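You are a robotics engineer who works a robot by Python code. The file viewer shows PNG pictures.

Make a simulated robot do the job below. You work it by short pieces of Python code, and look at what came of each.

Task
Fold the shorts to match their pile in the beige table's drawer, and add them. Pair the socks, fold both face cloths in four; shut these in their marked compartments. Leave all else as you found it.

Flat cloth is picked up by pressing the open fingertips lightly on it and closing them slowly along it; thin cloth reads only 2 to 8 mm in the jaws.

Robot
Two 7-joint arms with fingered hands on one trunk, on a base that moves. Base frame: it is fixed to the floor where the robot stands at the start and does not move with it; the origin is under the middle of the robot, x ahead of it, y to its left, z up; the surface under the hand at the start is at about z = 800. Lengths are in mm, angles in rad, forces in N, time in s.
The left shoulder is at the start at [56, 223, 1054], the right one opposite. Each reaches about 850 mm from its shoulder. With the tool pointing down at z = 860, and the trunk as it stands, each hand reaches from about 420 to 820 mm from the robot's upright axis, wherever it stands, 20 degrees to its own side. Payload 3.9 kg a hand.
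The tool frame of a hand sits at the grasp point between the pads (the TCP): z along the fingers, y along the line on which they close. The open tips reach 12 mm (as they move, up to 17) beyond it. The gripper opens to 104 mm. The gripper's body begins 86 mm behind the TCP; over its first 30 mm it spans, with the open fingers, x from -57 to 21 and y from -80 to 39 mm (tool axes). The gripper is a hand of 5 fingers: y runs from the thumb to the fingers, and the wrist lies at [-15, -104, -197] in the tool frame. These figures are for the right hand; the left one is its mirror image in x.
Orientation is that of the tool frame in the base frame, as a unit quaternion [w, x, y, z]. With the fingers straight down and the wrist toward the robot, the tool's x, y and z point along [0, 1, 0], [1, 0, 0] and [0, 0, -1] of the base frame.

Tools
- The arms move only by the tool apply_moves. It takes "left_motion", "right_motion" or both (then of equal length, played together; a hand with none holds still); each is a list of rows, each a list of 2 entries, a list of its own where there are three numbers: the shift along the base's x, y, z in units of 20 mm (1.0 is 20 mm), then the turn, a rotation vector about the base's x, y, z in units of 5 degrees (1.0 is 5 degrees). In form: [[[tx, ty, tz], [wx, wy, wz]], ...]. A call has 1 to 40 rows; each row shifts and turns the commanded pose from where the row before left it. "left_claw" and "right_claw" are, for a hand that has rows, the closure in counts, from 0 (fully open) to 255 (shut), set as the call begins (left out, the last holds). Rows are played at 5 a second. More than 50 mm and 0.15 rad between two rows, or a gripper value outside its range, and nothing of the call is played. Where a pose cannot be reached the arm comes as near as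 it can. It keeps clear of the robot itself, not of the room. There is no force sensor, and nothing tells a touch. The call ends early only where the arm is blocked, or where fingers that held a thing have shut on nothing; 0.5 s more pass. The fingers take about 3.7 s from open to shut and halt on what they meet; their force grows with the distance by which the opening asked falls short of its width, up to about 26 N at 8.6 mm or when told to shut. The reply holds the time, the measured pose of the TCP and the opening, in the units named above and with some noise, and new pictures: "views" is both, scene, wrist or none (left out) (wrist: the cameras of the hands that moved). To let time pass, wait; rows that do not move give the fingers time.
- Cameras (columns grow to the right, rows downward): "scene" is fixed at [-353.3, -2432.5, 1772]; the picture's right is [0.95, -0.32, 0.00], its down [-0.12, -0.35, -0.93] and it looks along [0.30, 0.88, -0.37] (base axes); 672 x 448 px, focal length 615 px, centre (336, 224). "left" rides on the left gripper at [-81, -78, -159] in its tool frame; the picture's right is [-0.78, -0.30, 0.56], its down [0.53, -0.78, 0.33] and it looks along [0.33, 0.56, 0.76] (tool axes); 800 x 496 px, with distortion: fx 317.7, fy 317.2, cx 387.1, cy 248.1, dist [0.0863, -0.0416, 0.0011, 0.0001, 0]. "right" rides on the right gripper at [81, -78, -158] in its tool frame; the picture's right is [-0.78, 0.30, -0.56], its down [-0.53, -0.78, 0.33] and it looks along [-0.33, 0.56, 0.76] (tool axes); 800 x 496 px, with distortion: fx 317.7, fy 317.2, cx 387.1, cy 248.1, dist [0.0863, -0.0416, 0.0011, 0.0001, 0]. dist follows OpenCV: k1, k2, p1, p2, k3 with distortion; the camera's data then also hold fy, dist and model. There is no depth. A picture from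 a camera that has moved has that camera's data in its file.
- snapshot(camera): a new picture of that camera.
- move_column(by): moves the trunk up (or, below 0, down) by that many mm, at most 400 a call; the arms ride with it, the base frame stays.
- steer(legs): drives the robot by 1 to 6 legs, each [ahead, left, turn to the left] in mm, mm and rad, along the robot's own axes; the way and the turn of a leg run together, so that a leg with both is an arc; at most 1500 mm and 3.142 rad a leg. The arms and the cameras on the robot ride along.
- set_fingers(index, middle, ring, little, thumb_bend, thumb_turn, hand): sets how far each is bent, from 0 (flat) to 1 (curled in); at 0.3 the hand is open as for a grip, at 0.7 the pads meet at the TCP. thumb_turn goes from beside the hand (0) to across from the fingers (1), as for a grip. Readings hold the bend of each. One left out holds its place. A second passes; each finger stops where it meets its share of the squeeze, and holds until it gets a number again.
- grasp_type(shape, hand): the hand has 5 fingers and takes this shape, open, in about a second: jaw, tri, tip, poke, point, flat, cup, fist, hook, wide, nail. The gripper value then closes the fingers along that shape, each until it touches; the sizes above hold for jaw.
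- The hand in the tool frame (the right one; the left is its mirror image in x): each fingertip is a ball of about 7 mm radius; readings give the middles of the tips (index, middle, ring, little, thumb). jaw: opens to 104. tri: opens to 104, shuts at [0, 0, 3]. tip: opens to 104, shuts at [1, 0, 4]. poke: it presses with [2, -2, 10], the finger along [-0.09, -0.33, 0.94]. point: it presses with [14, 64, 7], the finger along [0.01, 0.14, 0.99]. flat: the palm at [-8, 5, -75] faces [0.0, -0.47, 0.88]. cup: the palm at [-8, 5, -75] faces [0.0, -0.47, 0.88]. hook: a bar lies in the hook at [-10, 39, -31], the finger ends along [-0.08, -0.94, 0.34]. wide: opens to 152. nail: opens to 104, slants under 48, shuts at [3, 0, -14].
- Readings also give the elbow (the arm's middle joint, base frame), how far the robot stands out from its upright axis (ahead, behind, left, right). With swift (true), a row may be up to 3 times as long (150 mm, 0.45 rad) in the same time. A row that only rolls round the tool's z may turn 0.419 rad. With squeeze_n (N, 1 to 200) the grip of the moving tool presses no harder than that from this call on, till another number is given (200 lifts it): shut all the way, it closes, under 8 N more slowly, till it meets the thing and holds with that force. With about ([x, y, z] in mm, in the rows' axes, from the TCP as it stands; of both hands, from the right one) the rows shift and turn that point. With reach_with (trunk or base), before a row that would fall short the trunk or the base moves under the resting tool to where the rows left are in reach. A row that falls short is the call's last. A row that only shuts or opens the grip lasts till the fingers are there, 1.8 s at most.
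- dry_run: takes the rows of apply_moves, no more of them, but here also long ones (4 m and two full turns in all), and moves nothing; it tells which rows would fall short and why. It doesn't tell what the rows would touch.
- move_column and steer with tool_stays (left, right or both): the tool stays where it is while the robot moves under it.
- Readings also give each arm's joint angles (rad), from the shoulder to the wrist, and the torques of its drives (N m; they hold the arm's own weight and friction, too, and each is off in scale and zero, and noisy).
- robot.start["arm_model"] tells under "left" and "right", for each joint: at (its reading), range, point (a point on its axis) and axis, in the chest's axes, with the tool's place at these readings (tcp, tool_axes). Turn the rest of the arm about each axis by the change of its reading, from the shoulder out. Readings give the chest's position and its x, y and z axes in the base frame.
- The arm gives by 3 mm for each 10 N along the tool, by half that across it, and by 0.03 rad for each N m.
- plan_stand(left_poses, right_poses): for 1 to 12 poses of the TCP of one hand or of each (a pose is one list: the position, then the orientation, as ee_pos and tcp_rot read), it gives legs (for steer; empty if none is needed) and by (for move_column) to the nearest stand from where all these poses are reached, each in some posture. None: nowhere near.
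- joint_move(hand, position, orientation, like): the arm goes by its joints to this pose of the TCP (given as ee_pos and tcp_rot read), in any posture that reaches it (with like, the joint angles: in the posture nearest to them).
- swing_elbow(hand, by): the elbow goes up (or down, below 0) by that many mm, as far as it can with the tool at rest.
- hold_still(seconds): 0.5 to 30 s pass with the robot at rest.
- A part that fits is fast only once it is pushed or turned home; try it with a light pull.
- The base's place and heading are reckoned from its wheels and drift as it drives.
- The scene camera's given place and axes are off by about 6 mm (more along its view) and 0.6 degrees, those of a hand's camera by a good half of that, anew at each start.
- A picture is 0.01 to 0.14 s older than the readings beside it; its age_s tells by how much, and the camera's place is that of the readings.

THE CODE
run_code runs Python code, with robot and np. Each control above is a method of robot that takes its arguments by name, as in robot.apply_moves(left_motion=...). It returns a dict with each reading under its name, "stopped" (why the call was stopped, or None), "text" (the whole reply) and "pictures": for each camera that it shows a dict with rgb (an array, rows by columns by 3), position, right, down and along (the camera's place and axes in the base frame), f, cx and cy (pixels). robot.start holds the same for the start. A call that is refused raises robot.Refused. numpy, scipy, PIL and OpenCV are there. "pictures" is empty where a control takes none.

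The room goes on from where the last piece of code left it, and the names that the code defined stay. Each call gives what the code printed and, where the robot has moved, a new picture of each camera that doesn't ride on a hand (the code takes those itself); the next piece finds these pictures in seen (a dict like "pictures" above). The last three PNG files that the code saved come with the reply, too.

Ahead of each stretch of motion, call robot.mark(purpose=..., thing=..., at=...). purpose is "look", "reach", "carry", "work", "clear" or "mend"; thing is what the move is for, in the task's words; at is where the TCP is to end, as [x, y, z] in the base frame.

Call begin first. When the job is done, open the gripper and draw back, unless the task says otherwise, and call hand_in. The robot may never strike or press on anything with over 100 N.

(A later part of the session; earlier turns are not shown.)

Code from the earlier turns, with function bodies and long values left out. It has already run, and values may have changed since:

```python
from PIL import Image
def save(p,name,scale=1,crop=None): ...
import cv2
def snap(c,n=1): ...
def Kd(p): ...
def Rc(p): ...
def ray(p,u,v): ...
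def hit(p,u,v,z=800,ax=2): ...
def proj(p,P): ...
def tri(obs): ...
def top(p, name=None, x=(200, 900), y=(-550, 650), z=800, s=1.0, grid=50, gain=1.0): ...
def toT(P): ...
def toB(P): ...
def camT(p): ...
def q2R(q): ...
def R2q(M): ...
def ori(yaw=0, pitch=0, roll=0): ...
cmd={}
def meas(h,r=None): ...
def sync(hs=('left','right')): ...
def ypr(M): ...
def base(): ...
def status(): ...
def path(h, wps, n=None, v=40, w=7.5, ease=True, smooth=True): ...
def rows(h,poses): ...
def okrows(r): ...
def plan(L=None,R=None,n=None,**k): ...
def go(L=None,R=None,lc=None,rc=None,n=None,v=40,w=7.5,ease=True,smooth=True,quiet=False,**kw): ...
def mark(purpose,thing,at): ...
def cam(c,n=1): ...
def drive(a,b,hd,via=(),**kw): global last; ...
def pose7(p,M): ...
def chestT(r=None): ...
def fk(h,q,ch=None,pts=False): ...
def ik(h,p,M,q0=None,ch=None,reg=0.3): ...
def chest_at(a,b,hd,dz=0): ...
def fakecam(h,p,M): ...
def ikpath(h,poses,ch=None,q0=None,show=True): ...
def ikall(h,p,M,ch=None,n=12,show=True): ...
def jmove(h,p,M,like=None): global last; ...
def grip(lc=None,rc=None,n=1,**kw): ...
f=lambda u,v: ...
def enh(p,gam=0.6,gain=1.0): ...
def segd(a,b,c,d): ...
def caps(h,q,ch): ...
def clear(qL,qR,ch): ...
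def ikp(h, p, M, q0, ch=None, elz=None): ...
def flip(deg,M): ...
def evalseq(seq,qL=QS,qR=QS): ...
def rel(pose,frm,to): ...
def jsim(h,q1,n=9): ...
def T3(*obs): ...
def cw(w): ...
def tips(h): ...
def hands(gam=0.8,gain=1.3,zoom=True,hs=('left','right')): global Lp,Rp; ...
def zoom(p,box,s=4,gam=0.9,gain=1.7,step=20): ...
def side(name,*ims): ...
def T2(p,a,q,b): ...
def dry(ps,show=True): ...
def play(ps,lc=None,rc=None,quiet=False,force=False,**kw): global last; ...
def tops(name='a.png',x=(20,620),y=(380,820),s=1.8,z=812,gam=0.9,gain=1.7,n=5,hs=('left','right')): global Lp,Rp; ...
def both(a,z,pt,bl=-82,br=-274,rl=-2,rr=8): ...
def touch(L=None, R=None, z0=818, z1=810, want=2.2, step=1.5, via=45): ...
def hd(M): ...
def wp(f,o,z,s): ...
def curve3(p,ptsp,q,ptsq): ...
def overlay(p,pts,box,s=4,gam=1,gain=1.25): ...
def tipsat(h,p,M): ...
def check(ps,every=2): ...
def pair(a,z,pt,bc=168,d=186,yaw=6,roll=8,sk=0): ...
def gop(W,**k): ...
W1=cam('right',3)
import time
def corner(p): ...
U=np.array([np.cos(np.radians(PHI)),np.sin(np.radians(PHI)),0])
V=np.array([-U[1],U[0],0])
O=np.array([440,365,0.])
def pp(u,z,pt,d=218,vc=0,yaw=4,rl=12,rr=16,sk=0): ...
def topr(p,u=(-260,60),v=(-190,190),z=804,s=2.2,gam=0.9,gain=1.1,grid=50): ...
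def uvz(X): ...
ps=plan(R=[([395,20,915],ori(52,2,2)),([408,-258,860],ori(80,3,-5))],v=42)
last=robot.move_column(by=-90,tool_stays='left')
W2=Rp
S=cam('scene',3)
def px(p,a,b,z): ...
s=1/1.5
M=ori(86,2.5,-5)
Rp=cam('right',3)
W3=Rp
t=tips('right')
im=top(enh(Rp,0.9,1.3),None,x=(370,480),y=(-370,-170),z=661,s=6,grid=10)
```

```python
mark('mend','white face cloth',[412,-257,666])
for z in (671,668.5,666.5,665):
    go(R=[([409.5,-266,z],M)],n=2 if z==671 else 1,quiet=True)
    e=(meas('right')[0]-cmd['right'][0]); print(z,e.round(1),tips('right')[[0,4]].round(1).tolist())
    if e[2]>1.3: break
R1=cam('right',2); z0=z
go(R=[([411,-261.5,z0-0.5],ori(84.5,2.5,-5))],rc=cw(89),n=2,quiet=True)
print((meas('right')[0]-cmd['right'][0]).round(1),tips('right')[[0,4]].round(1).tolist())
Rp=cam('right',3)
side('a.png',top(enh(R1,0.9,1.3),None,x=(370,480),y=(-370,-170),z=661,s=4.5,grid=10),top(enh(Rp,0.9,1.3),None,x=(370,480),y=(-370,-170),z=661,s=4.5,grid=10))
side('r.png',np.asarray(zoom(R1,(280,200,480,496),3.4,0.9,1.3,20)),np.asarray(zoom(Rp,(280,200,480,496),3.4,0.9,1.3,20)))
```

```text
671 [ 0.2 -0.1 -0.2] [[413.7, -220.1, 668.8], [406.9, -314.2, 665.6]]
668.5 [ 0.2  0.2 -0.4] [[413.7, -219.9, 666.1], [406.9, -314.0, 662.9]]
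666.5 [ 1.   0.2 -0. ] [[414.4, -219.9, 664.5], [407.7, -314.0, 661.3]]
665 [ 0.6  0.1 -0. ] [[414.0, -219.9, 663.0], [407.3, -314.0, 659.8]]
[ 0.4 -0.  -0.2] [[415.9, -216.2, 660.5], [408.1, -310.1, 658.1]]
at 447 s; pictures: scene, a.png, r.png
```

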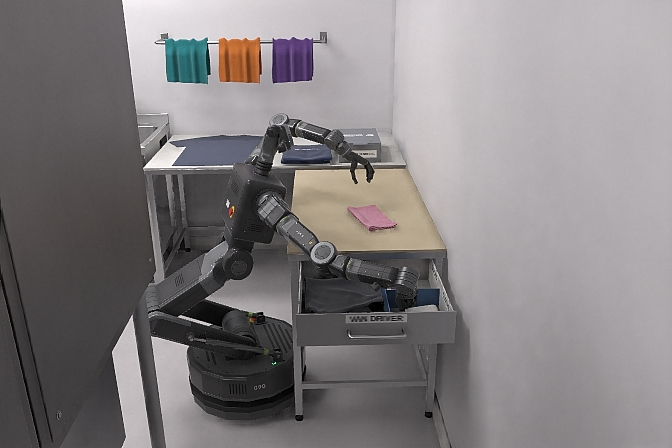

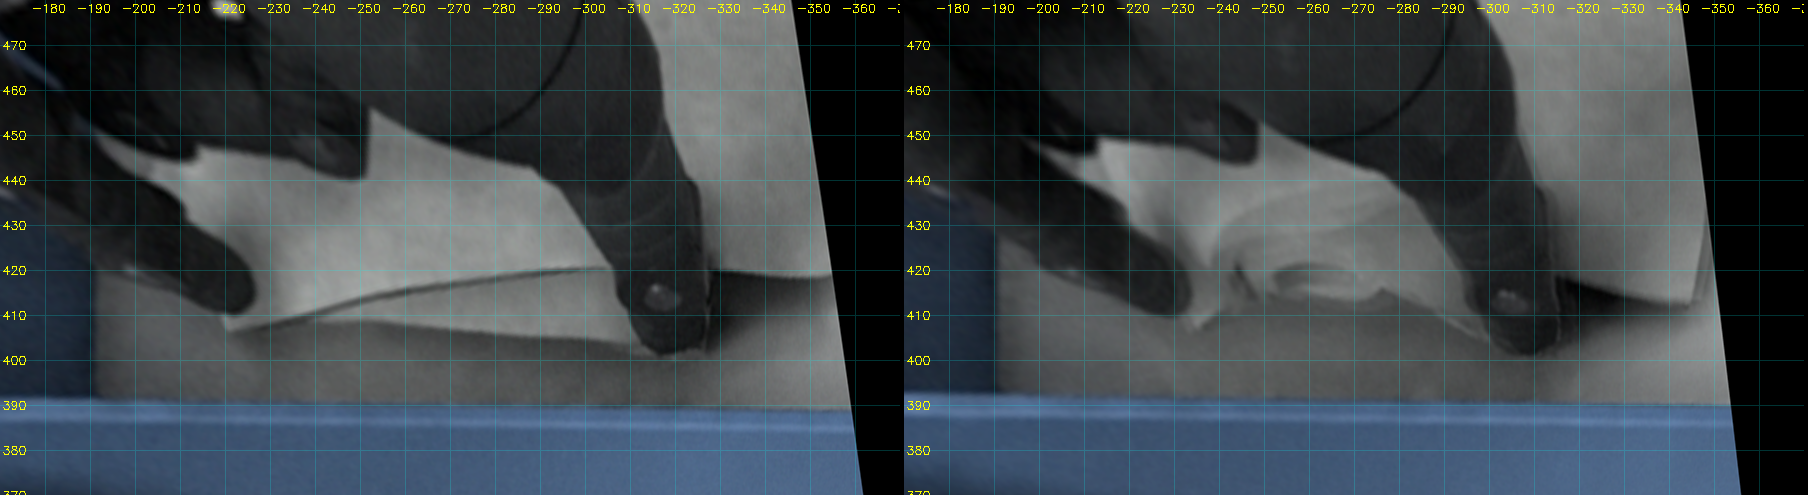

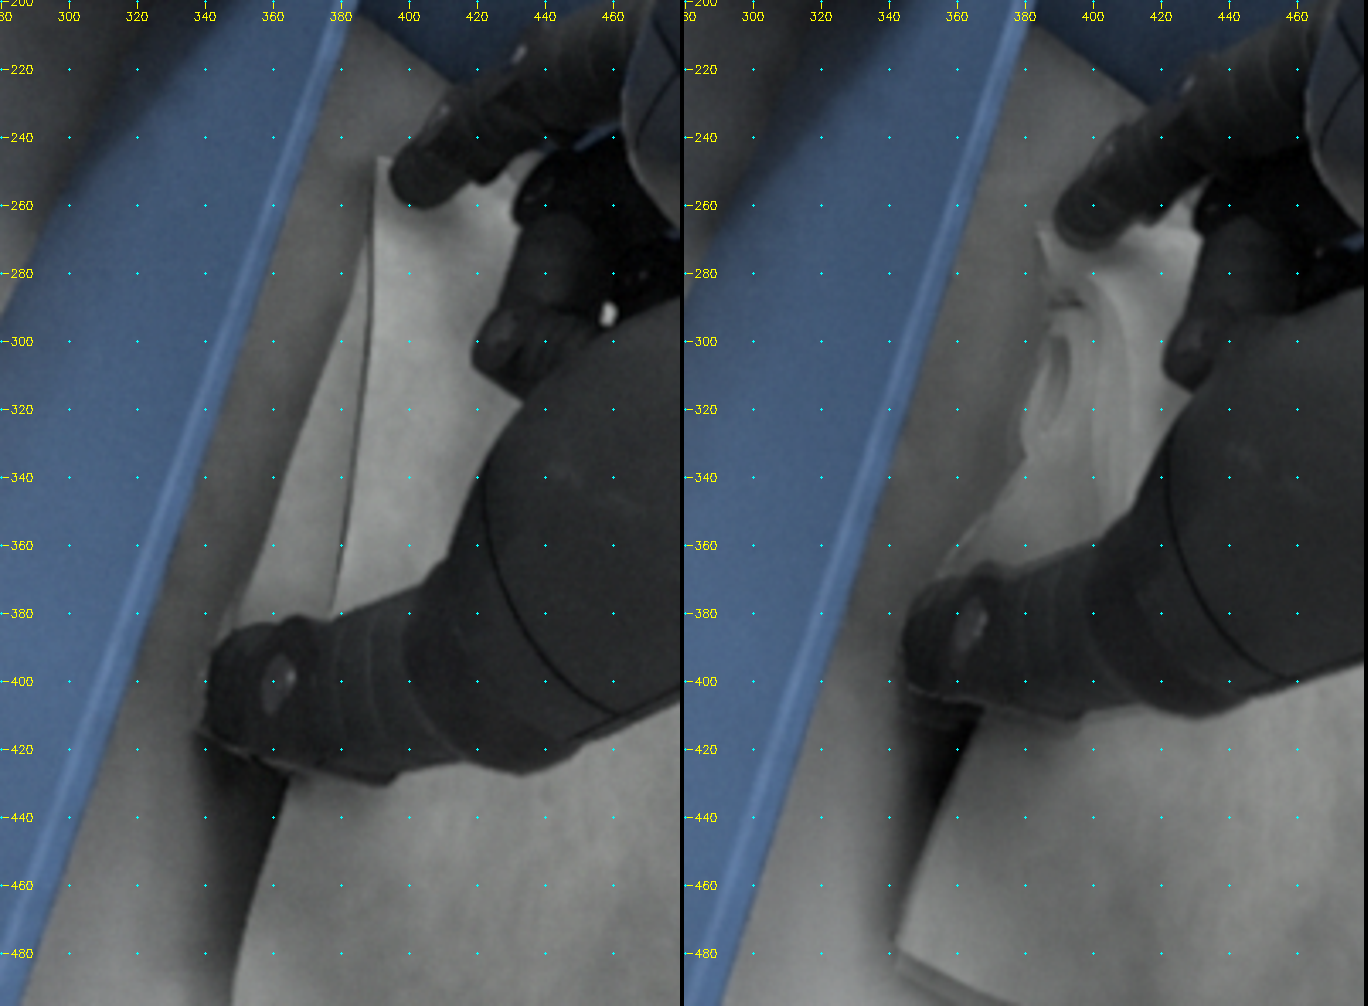

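```python
print(cw(79),cw(89)); print(last['text'][:1500])
r=robot.snapshot(camera='right'); print(r['text'][:1200])
Rp=cam('right',3)
top(enh(Rp,0.9,1.3),'a.png',x=(370,480),y=(-370,-170),z=661,s=5,grid=10)
Image.fromarray(np.asarray(zoom(Rp,(280,200,480,496),3.4,0.9,1.3,20))).save('r.png')
```

```text
61 37
time: 446.5
left_ee_pos: [610.1, 32.2, 914.9]
left_tcp_rot: [0.089, 0.772, 0.628, -0.043]
left_width: 43.4
left_shape: jaw
left_bend: [0.54, 0.54, 0.54, 0.54, 0.53, 1.0]
left_fingertips: [[-6.2, 27.5, 4.2], [11.8, 28.1, 4.3], [26.4, 28.0, -0.1], [42.4, 32.0, -13.2], [0.6, -28.9, 2.8]]
left_joint angles: [2.635, 0.693, -2.037, 1.859, 1.593, -0.885, 1.072]
left_joint torques: [18.97, -0.01, 7.72, -2.84, -0.32, 0.24, 0.3]
left_elbow: [323.0, 352.0, 1118.0]
right_ee_pos: [472.1, -717.9, 664.3]
right_tcp_rot: [0.048, 0.185, 0.982, 0.012]
right_width: 90.2
right_shape: tip
right_bend: [0.39, 0.94, 0.96, 0.97, 0.35, 0.98]
right_fingertips: [[0.0, 45.3, 5.7], [-9.3, -2.6, -47.6], [-24.8, -7.3, -57.8], [-35.4, -8.0, -63.3], [-0.6, -48.9, 4.3]]
right_joint angles: [1.103, 1.159, -0.248, 0.546, 1.604, -1.803, -1.96]
right_joint torques: [14.27, 12.39, 2.45, 3.3, 0.64, -0.27, 0.04]
right_elbow: [232.0, -588.0, 864.0]
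right joints allow a turn about the tool's z of: [4.538, -0.175]
trunk travel left (down, up): [-88.0, 304.0]
robot x, y, heading: [27.4, -64.1, 0.009]
stands out: [650.0, 450.0, 490.0, 820.0]
chest position: [87.1, -68.3, 958.7]
chest axes: [[0.9471, 0.0015, -0.3208], [-0.001, 1.0, 0.0017], [0.3208, -0.0013, 0.9471]]
taken
at 447 s; pictures: a.png, r.png
```

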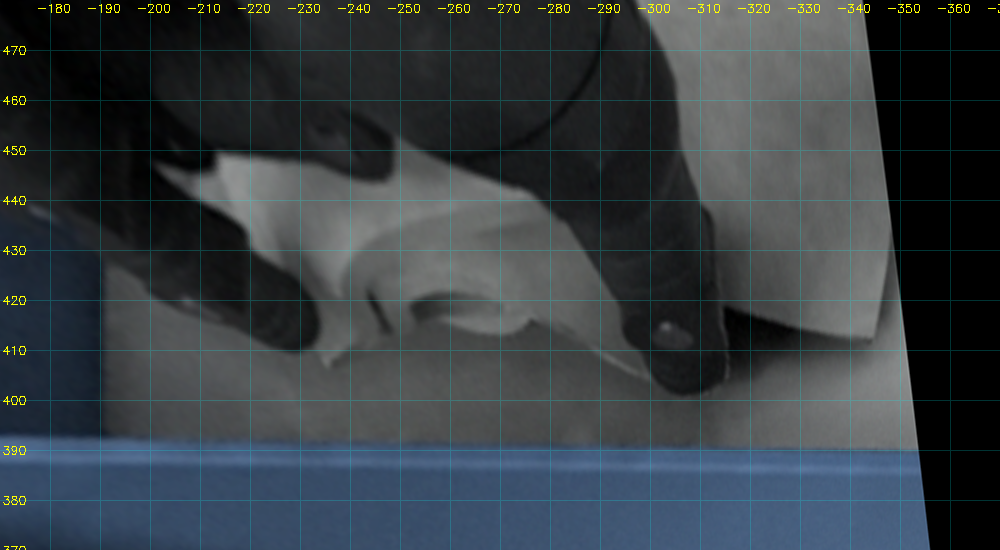

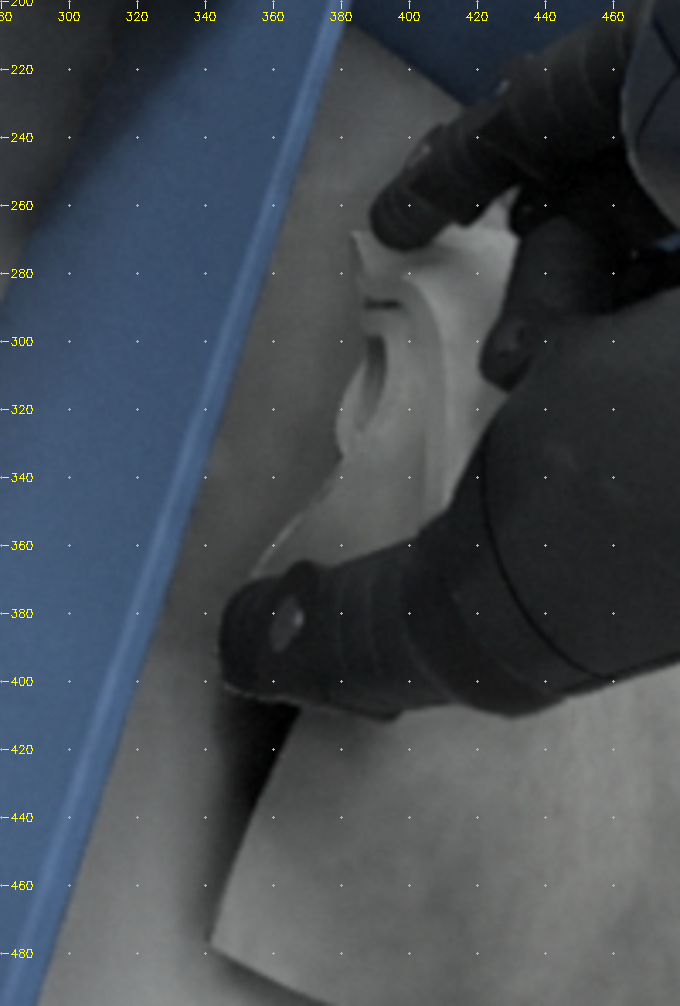

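```python
last=robot.hold_still(seconds=0.5); status(); print(last['right_fingertips'],last['right_bend'],last['right_width'],last['right_joint torques']); print(tips('right')[[0,4]].round(1))
Rp=cam('right',2); print(proj(Rp,tips('right')[[0,4]]).round())
Image.fromarray(np.asarray(zoom(Rp,(280,200,480,496),3,0.9,1.3,20))).save('r.png')
S=cam('scene',3); save(S,'s.png',5,(290,220,470,350))
```

```text
t 447.3 stopped None base [-198.1  242.3   16.7] trunk [-88.0, 304.0]
left [334.7 497.3 914.8] [  4.    4.9 -10.3] err [ 0.6  0.1 -0.9] w 43.4 jaw elb [ -30.  724. 1118.] q [ 2.64  0.69 -2.04  1.86  1.59 -0.88  1.07]
right [ 411.  -261.2  664.6] [84.8  2.4 -5.1] err [-0.   0.3  0.1] w 82.4 tip elb [ 144. -204.  864.] q [ 1.1   1.16 -0.24  0.55  1.61 -1.8  -1.96]
[[0.7, 43.7, 5.4], [-9.4, -3.0, -55.0], [-24.9, -5.4, -61.2], [-36.3, -7.0, -67.7], [0.8, -46.7, 4.2]] [0.4, 0.98, 0.99, 1.0, 0.38, 0.99] 82.4 [13.87, 13.51, 2.36, 3.3, 0.58, -0.24, 0.07]
[[ 414.6 -217.5  661. ]
 [ 406.5 -307.5  658.4]]
[[397. 252.]
 [351. 386.]]
at 447 s; pictures: scene, r.png, s.png
```

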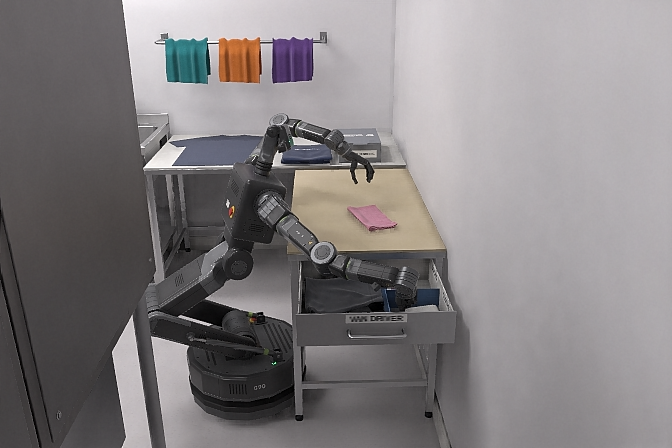

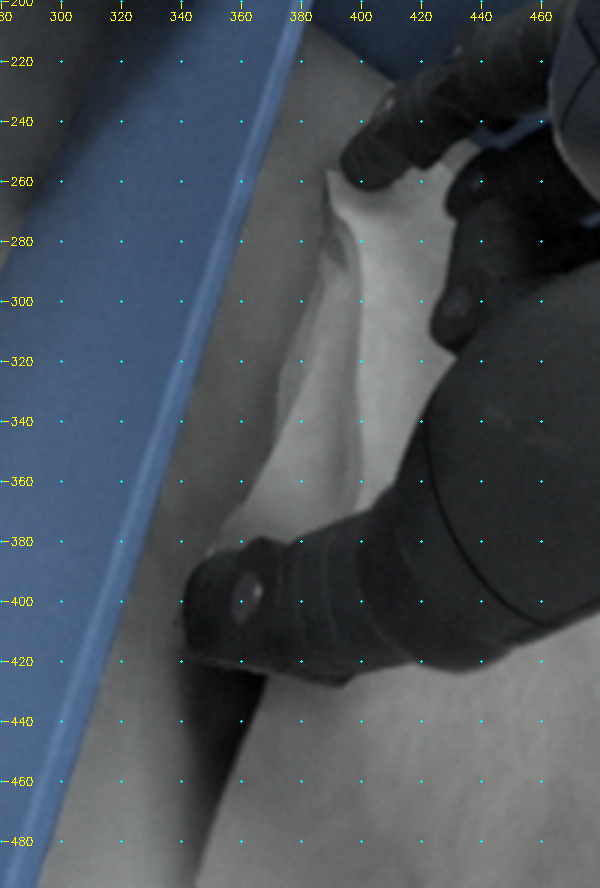

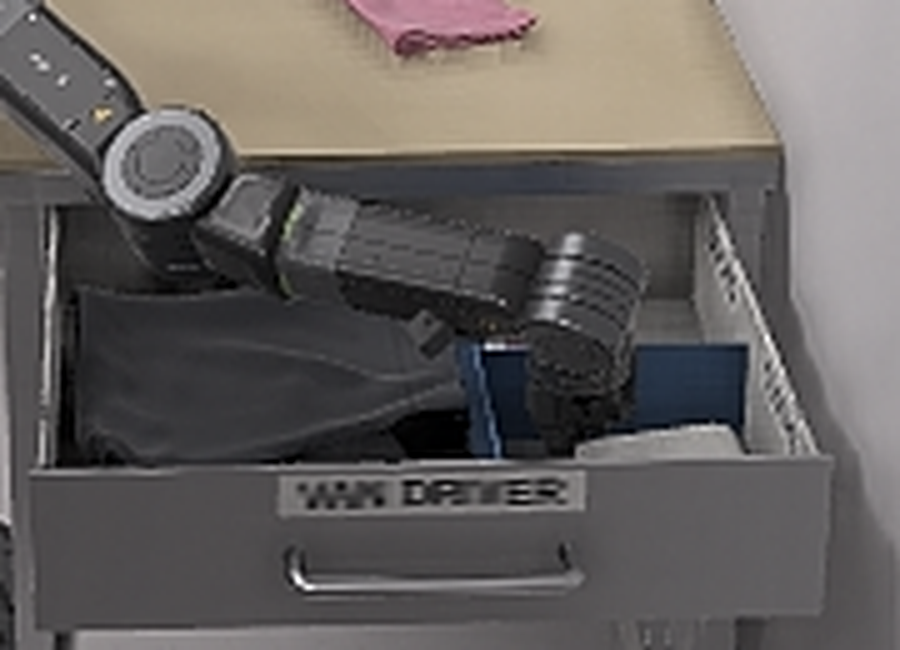

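```python
last=robot.hold_still(seconds=1.0); status(); print(last['right_fingertips'],last['right_bend'],last['right_width']); print(tips('right')[[0,4]].round(1))
Rp=cam('right',2)
Image.fromarray(np.asarray(zoom(Rp,(280,200,480,496),3,0.9,1.3,20))).save('r.png')
top(enh(Rp,0.9,1.3),'a.png',x=(370,480),y=(-370,-170),z=661,s=5,grid=10)
```

```text
t 448.5 stopped None base [-198.1  242.3   16.7] trunk [-88.0, 304.0]
left [334.7 497.3 914.9] [  4.    4.9 -10.3] err [ 0.6  0.1 -0.8] w 43.4 jaw elb [ -30.  724. 1118.] q [ 2.64  0.69 -2.04  1.86  1.59 -0.88  1.07]
right [ 411.  -261.2  664.6] [84.8  2.4 -5.1] err [-0.   0.3  0.1] w 84.8 tip elb [ 144. -204.  864.] q [ 1.1   1.16 -0.25  0.55  1.61 -1.8  -1.96]
[[-0.1, 45.6, 4.6], [-8.7, -3.5, -48.8], [-24.0, -7.0, -56.3], [-36.4, -8.2, -63.1], [-0.5, -49.4, 3.3]] [0.39, 0.94, 0.96, 0.97, 0.37, 0.99] 84.8
[[ 415.5 -215.7  661.9]
 [ 407.5 -310.3  659.3]]
at 448 s; pictures: scene, r.png, a.png
```

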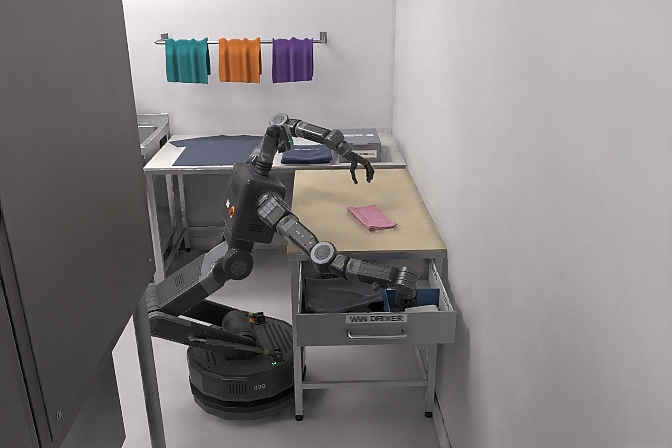

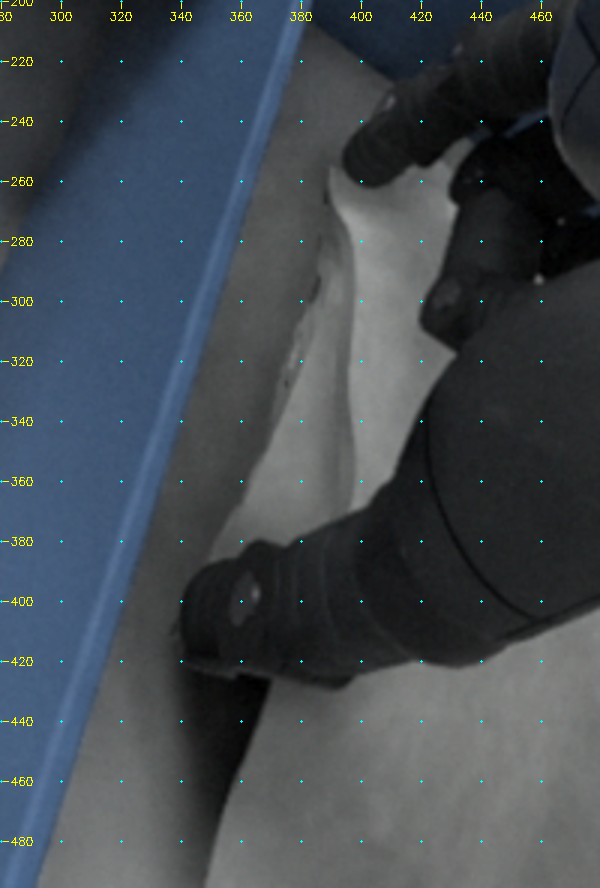

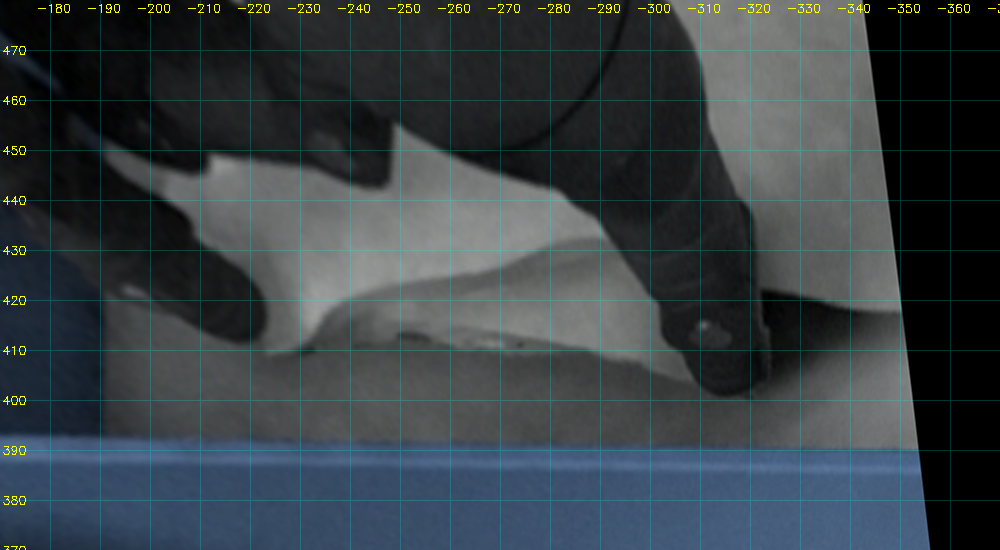

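```python
mark('mend','white face cloth',[411,-264,682])
go(R=[([411,-262,681],ori(85,2.5,-5))],n=3); time.sleep(0.5)
print(last['right_fingertips'],last['right_bend'],last['right_width']); print(tips('right')[[0,4]].round(1))
Rp=cam('right',3)
Image.fromarray(np.asarray(zoom(Rp,(280,200,480,496),3,0.9,1.3,20))).save('r.png')
side('a.png',top(enh(W3,0.9,1.3),None,x=(370,480),y=(-370,-170),z=661,s=4.5,grid=10),top(enh(Rp,0.9,1.3),None,x=(370,480),y=(-370,-170),z=661,s=4.5,grid=10))
```

```text
t 449.6 stopped None base [-198.1  242.3   16.7] trunk [-88.0, 304.0]
left [334.7 497.3 914.8] [  4.    4.9 -10.3] err [ 0.6  0.1 -0.9] w 43.4 jaw elb [ -30.  724. 1118.] q [ 2.64  0.69 -2.04  1.86  1.59 -0.88  1.07]
right [ 411.4 -261.7  680.4] [84.8  2.4 -5.1] err [ 0.4  0.3 -0.6] w 86.6 tip elb [ 143. -206.  869.] q [ 1.12  1.18 -0.24  0.57  1.6  -1.83 -1.93]
[[-0.2, 52.3, 4.0], [-8.5, -4.7, -47.0], [-25.1, -7.6, -55.9], [-36.5, -9.1, -61.0], [0.2, -50.8, 3.0]] [0.35, 0.93, 0.95, 0.96, 0.38, 0.99] 86.6
[[ 416.5 -209.6  678.6]
 [ 407.  -312.2  675.3]]
at 450 s; pictures: scene, r.png, a.png
```

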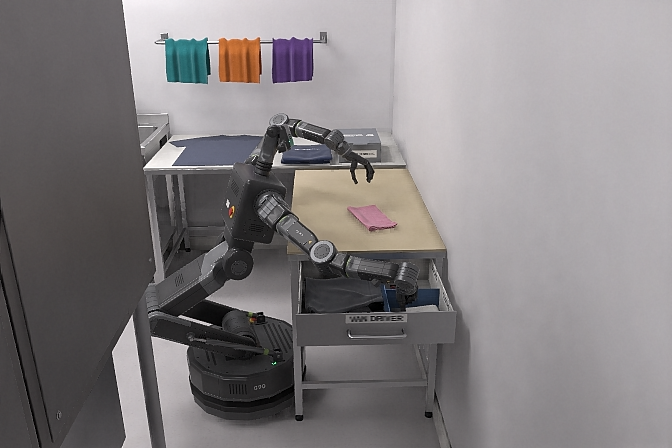

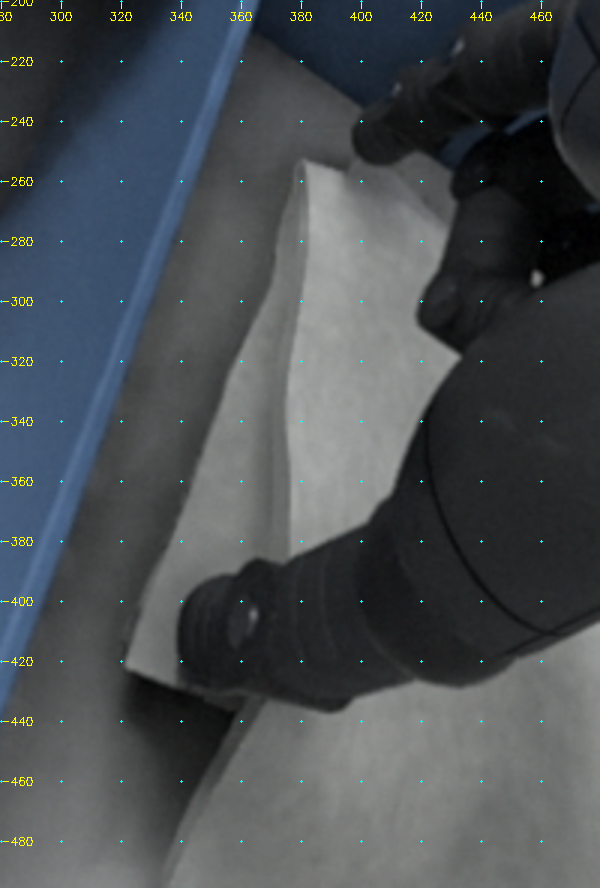

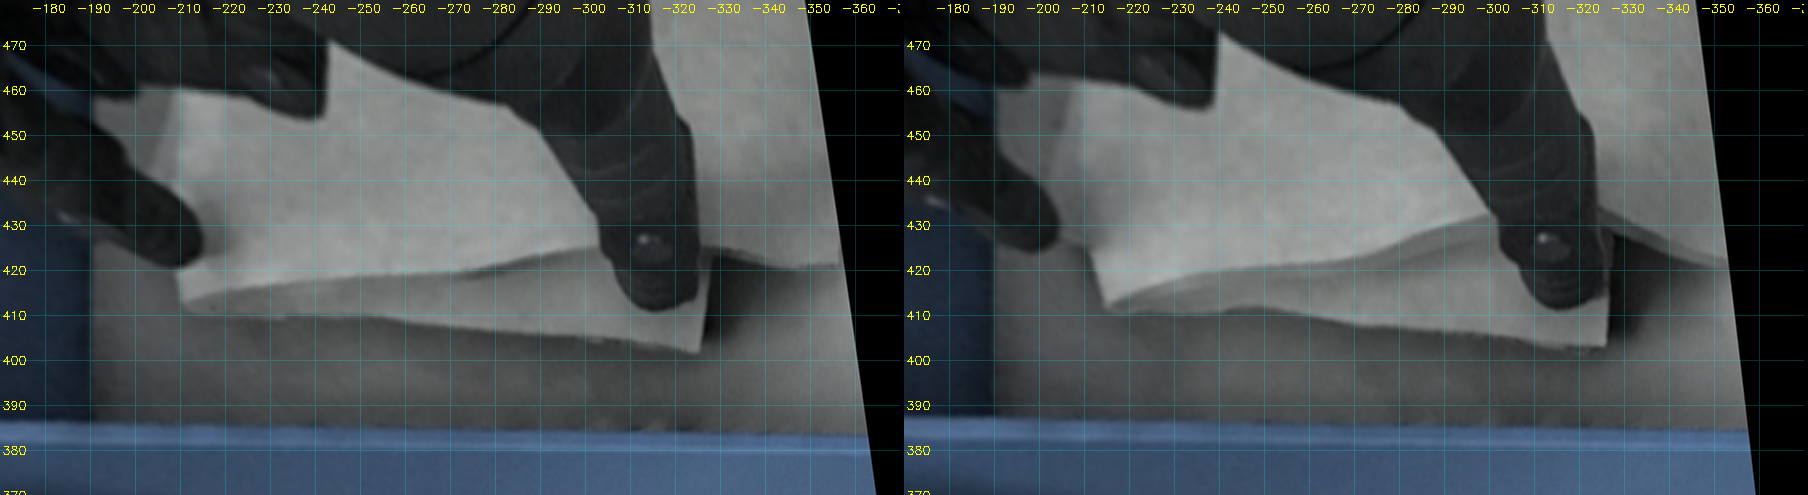

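```python
mark('mend','white face cloth',[411,-260,665])
last=robot.set_fingers(index=0.52,thumb_bend=0.35,hand='right'); ft=np.array(last['right_fingertips']); print(ft[[0,4]],last['right_bend'])
M=ori(86,0.5,-5)
th_t=np.array([406.5,-313.5]); off=(M@ft[4])[:2]; P=th_t-off; print('TCP',P,'index',P+(M@ft[0])[:2])
go(R=[([P[0],P[1],672],M)],n=3,quiet=True)
for z in (668,666,664.5):
    go(R=[([P[0],P[1],z],M)],n=1,quiet=True)
    e=(meas('right')[0]-cmd['right'][0]); print(z,e.round(1),tips('right')[[0,4]].round(1).tolist())
    if e[2]>1.0: break
R1=cam('right',2)
Image.fromarray(np.asarray(zoom(R1,(280,200,480,496),3,0.9,1.3,20))).save('r.png')
top(enh(R1,0.9,1.3),'a.png',x=(370,480),y=(-370,-170),z=658,s=5,grid=10)
```

```text
[[  6.7  32.1   3.4]
 [  0.  -54.    3.2]] [0.5, 0.93, 0.95, 0.96, 0.36, 0.98]
TCP [ 409.9455792  -259.63913015] index [ 405.79974239 -227.14232265]
668 [-0.3 -0.8  0.1] [[406.4, -230.4, 664.7], [406.2, -314.3, 664.2]]
666 [-0.6 -0.4 -0.5] [[406.1, -230.0, 662.1], [406.1, -313.9, 661.7]]
664.5 [-0.  -0.4  0.4] [[406.7, -230.0, 661.5], [406.5, -313.9, 661.1]]
at 454 s; pictures: scene, r.png, a.png
```

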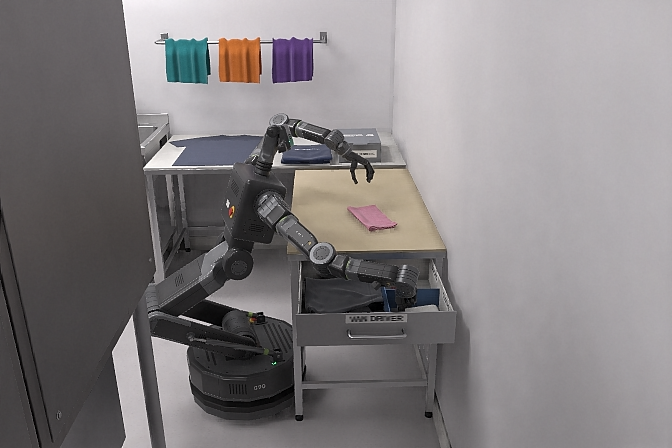

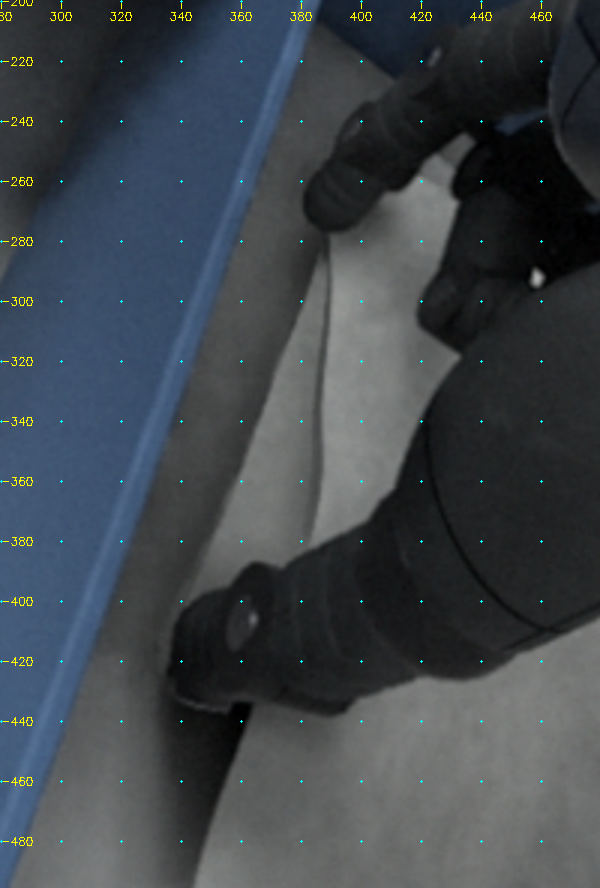

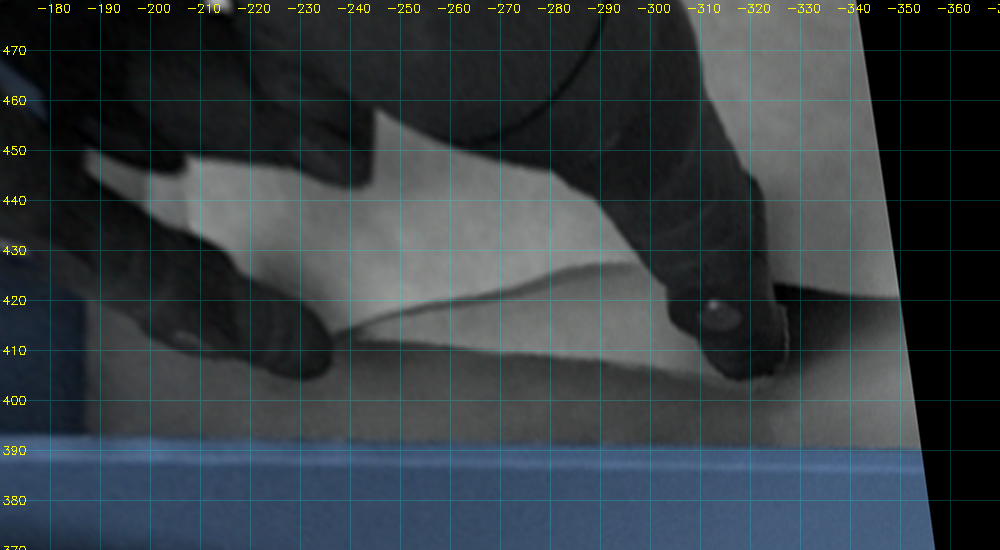

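```python
def about(M,z): 
    P=th_t-(M@ft[4])[:2]; return ([P[0],P[1],z],M)
M2=ori(81,0.5,-5)
go(R=[about(M,671),about(M2,671)],n=3,quiet=True)
go(R=[about(M2,664.2)],n=2,quiet=True)
print((meas('right')[0]-cmd['right'][0]).round(1),tips('right')[[0,4]].round(1).tolist())
R1=cam('right',2)
mark('mend','white face cloth',about(M2,664)[0])
last=robot.set_fingers(index=0.36,hand='right')
print((meas('right')[0]-cmd['right'][0]).round(1),tips('right')[[0,4]].round(1).tolist(),last['right_bend'])
time.sleep(0.5)
Rp=cam('right',2)
side('r.png',np.asarray(zoom(R1,(280,200,480,496),3,0.9,1.3,20)),np.asarray(zoom(Rp,(280,200,480,496),3,0.9,1.3,20)))
side('a.png',top(enh(R1,0.9,1.3),None,x=(370,480),y=(-370,-170),z=658,s=4.5,grid=10),top(enh(Rp,0.9,1.3),None,x=(370,480),y=(-370,-170),z=658,s=4.5,grid=10))
```

```text
[-0.5 -0.8 -0. ] [[413.4, -230.7, 660.7], [406.3, -314.3, 660.6]]
[-0.4 -0.8 -0. ] [[416.2, -209.8, 659.8], [406.4, -314.4, 660.6]] [0.36, 0.93, 0.95, 0.96, 0.36, 0.98]
at 457 s; pictures: scene, r.png, a.png
```

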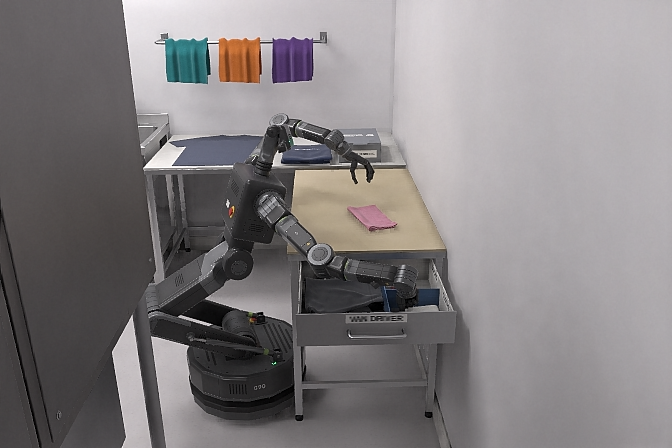

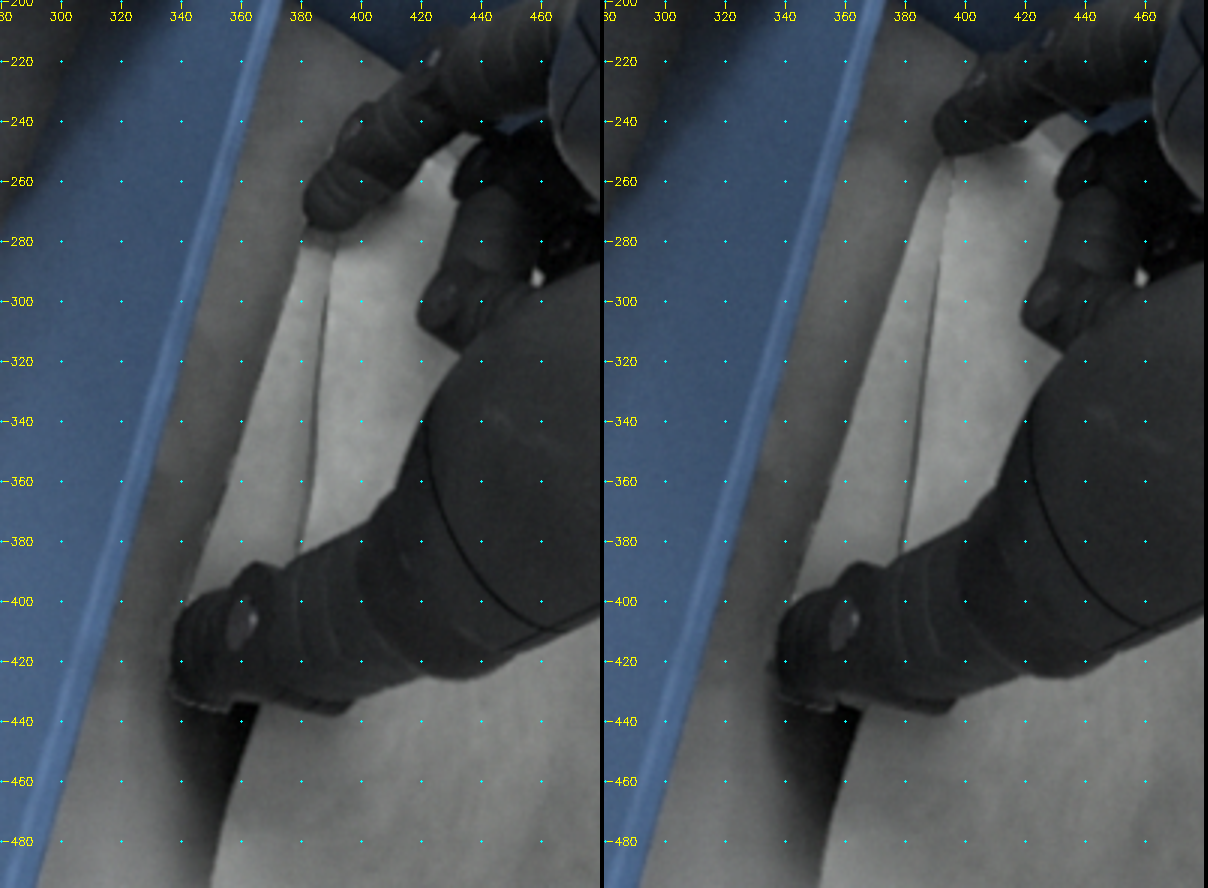

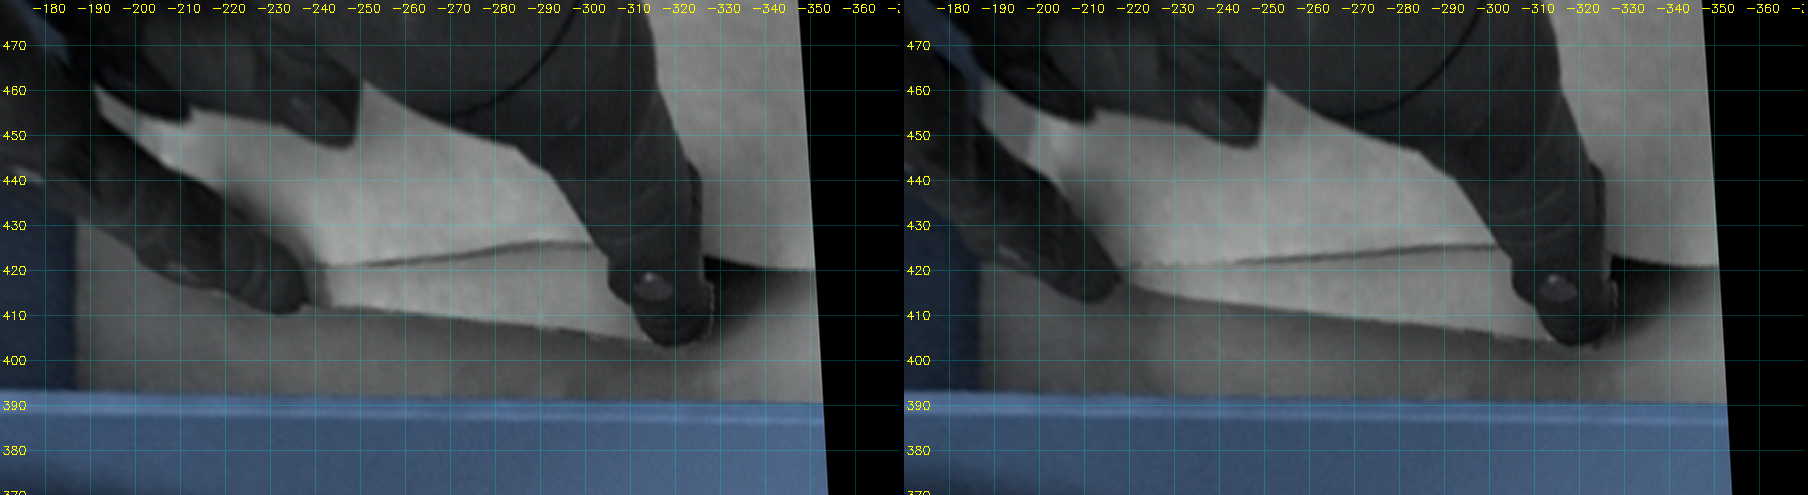

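```python
mark('clear','white face cloth',[412,-258,770])
go(R=[([412,-260,700],ori(82,1,-5)),([412,-258,770],ori(80,3,-5))],v=25)
Rp=cam('right',3); W4=Rp; save(enh(Rp,0.9,1.2),'r.png',1.5)
side('a.png',top(enh(W2,0.9,1.2),None,x=(370,570),y=(-380,-170),z=661,s=4,grid=20),top(enh(Rp,0.9,1.2),None,x=(370,570),y=(-380,-170),z=661,s=4,grid=20))
```

```text
t 458.9 stopped None base [-198.1  242.3   16.7] trunk [-88.0, 304.0]
left [334.8 497.2 914.8] [  4.    4.9 -10.3] err [ 0.6 -0.  -0.9] w 43.4 jaw elb [ -30.  724. 1118.] q [ 2.63  0.69 -2.04  1.86  1.59 -0.88  1.07]
right [ 412.3 -258.4  770.7] [80.3  3.  -5. ] err [ 0.3 -0.4  0.7] w 90.0 fingers elb [ 137. -216.  894.] q [ 1.23  1.24 -0.2   0.71  1.6  -1.92 -1.69]
at 459 s; pictures: scene, r.png, a.png
```

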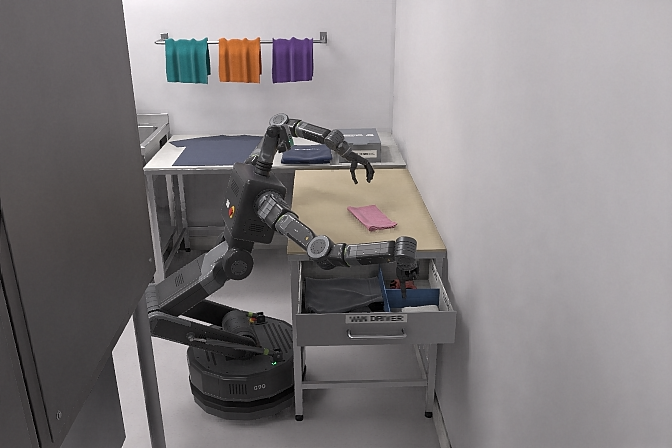

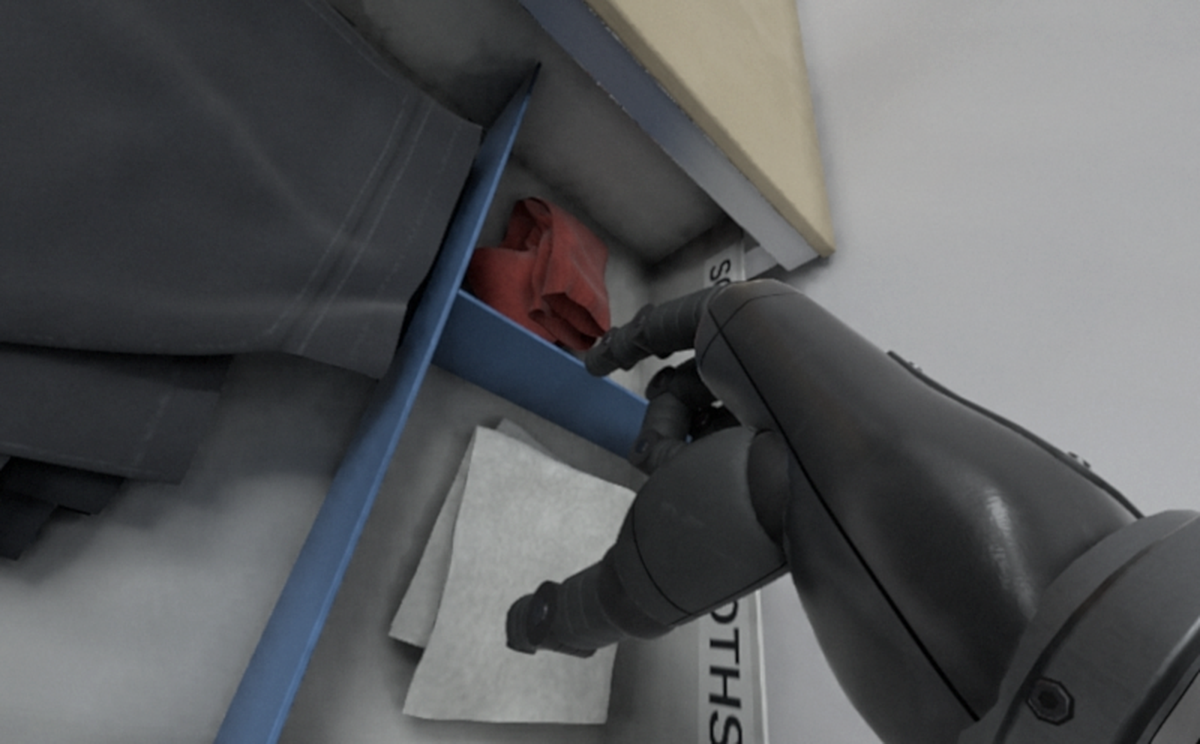

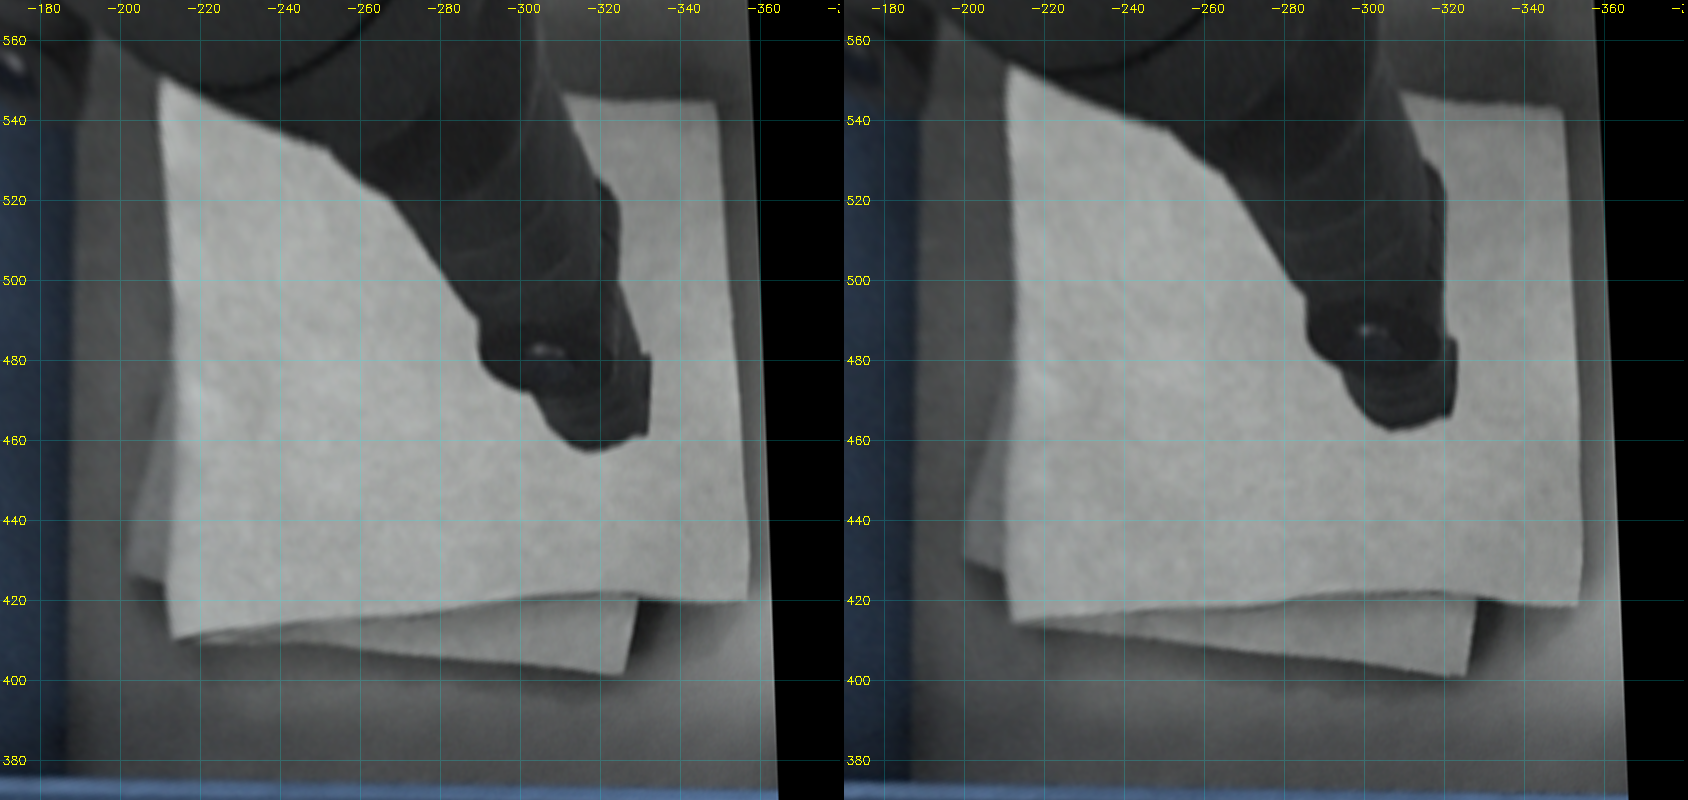

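```python
FL=O+U*-28+V*102; FR=O+U*-16+V*-154; NL=O+U*-160+V*101; NR=O+U*-148+V*-162
Cc=(FL+FR+NL+NR)/4; dirv=(FL+NL-FR-NR)/2; yawp=np.degrees(np.arctan2(dirv[1],dirv[0])); print(Cc,yawp,np.linalg.norm(dirv))
mark('reach','pink face cloth',[Cc[0]-2,Cc[1],850])
last=robot.move_column(by=90,tool_stays='left'); sync()
last=robot.grasp_type(shape='tri',hand='right'); print(last['right_fingertips'])
Mp=ori(yawp,0,0)
ps=plan(L=[([310,560,930],ori(-5,5,-22))],R=[([400,-90,900],ori(86,2,-2)),([375,200,895],ori(98,0,0)),([Cc[0]-3,Cc[1],846],Mp)],v=42); check(ps)
play(ps,rc=cw(56)); time.sleep(1)
Lp=cam('left',3);Rp=cam('right',3); print(tips('right').round(1),last['right_fingertips'])
side('a.png',topr(Lp,u=(-210,30),s=2.4,z=810),topr(Rp,u=(-210,30),s=2.4,z=810)); save(enh(Lp,0.8,1.3),'l.png',1.5); save(enh(Rp,0.8,1.3),'r.png',1.5)
```

```text
[359.7965164  319.07110149   0.        ] 104.64762966529221 259.7773084778576
[[7.8, 56.1, 4.0], [-9.6, 55.3, 3.9], [-25.0, -6.6, -55.8], [-36.5, -9.1, -61.0], [0.2, -59.4, 1.7]]
min clearance (185, 'fing', 'hand')
t 466.5 stopped None base [-198.1  242.3   16.7] trunk [-178.0, 214.0]
left [310.9 560.7 930.3] [ -5.    4.8 -21.9] err [0.9 0.7 0.3] w 43.4 jaw elb [ -86.  761. 1136.] q [ 2.16  0.9  -2.02  1.69  1.88 -0.63  0.46]
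right [357.  318.3 846.9] [104.6  -0.2   0.2] err [ 0.2 -0.7  0.9] w 55.6 tri elb [212.  17. 917.] q [ 1.23  0.36 -0.69  1.36  1.39 -1.63 -0.79]
[[339.8 350.4 842.5]
 [356.7 354.6 843.2]
 [383.4 317.2 901.7]
 [394.5 320.4 908.9]
 [365.8 283.4 844.7]] [[8.5, 35.4, 4.3], [-8.9, 35.2, 3.5], [-25.1, -8.0, -54.9], [-36.6, -7.7, -62.1], [0.2, -36.0, 2.3]]
at 467 s; pictures: scene, a.png, l.png, r.png
```

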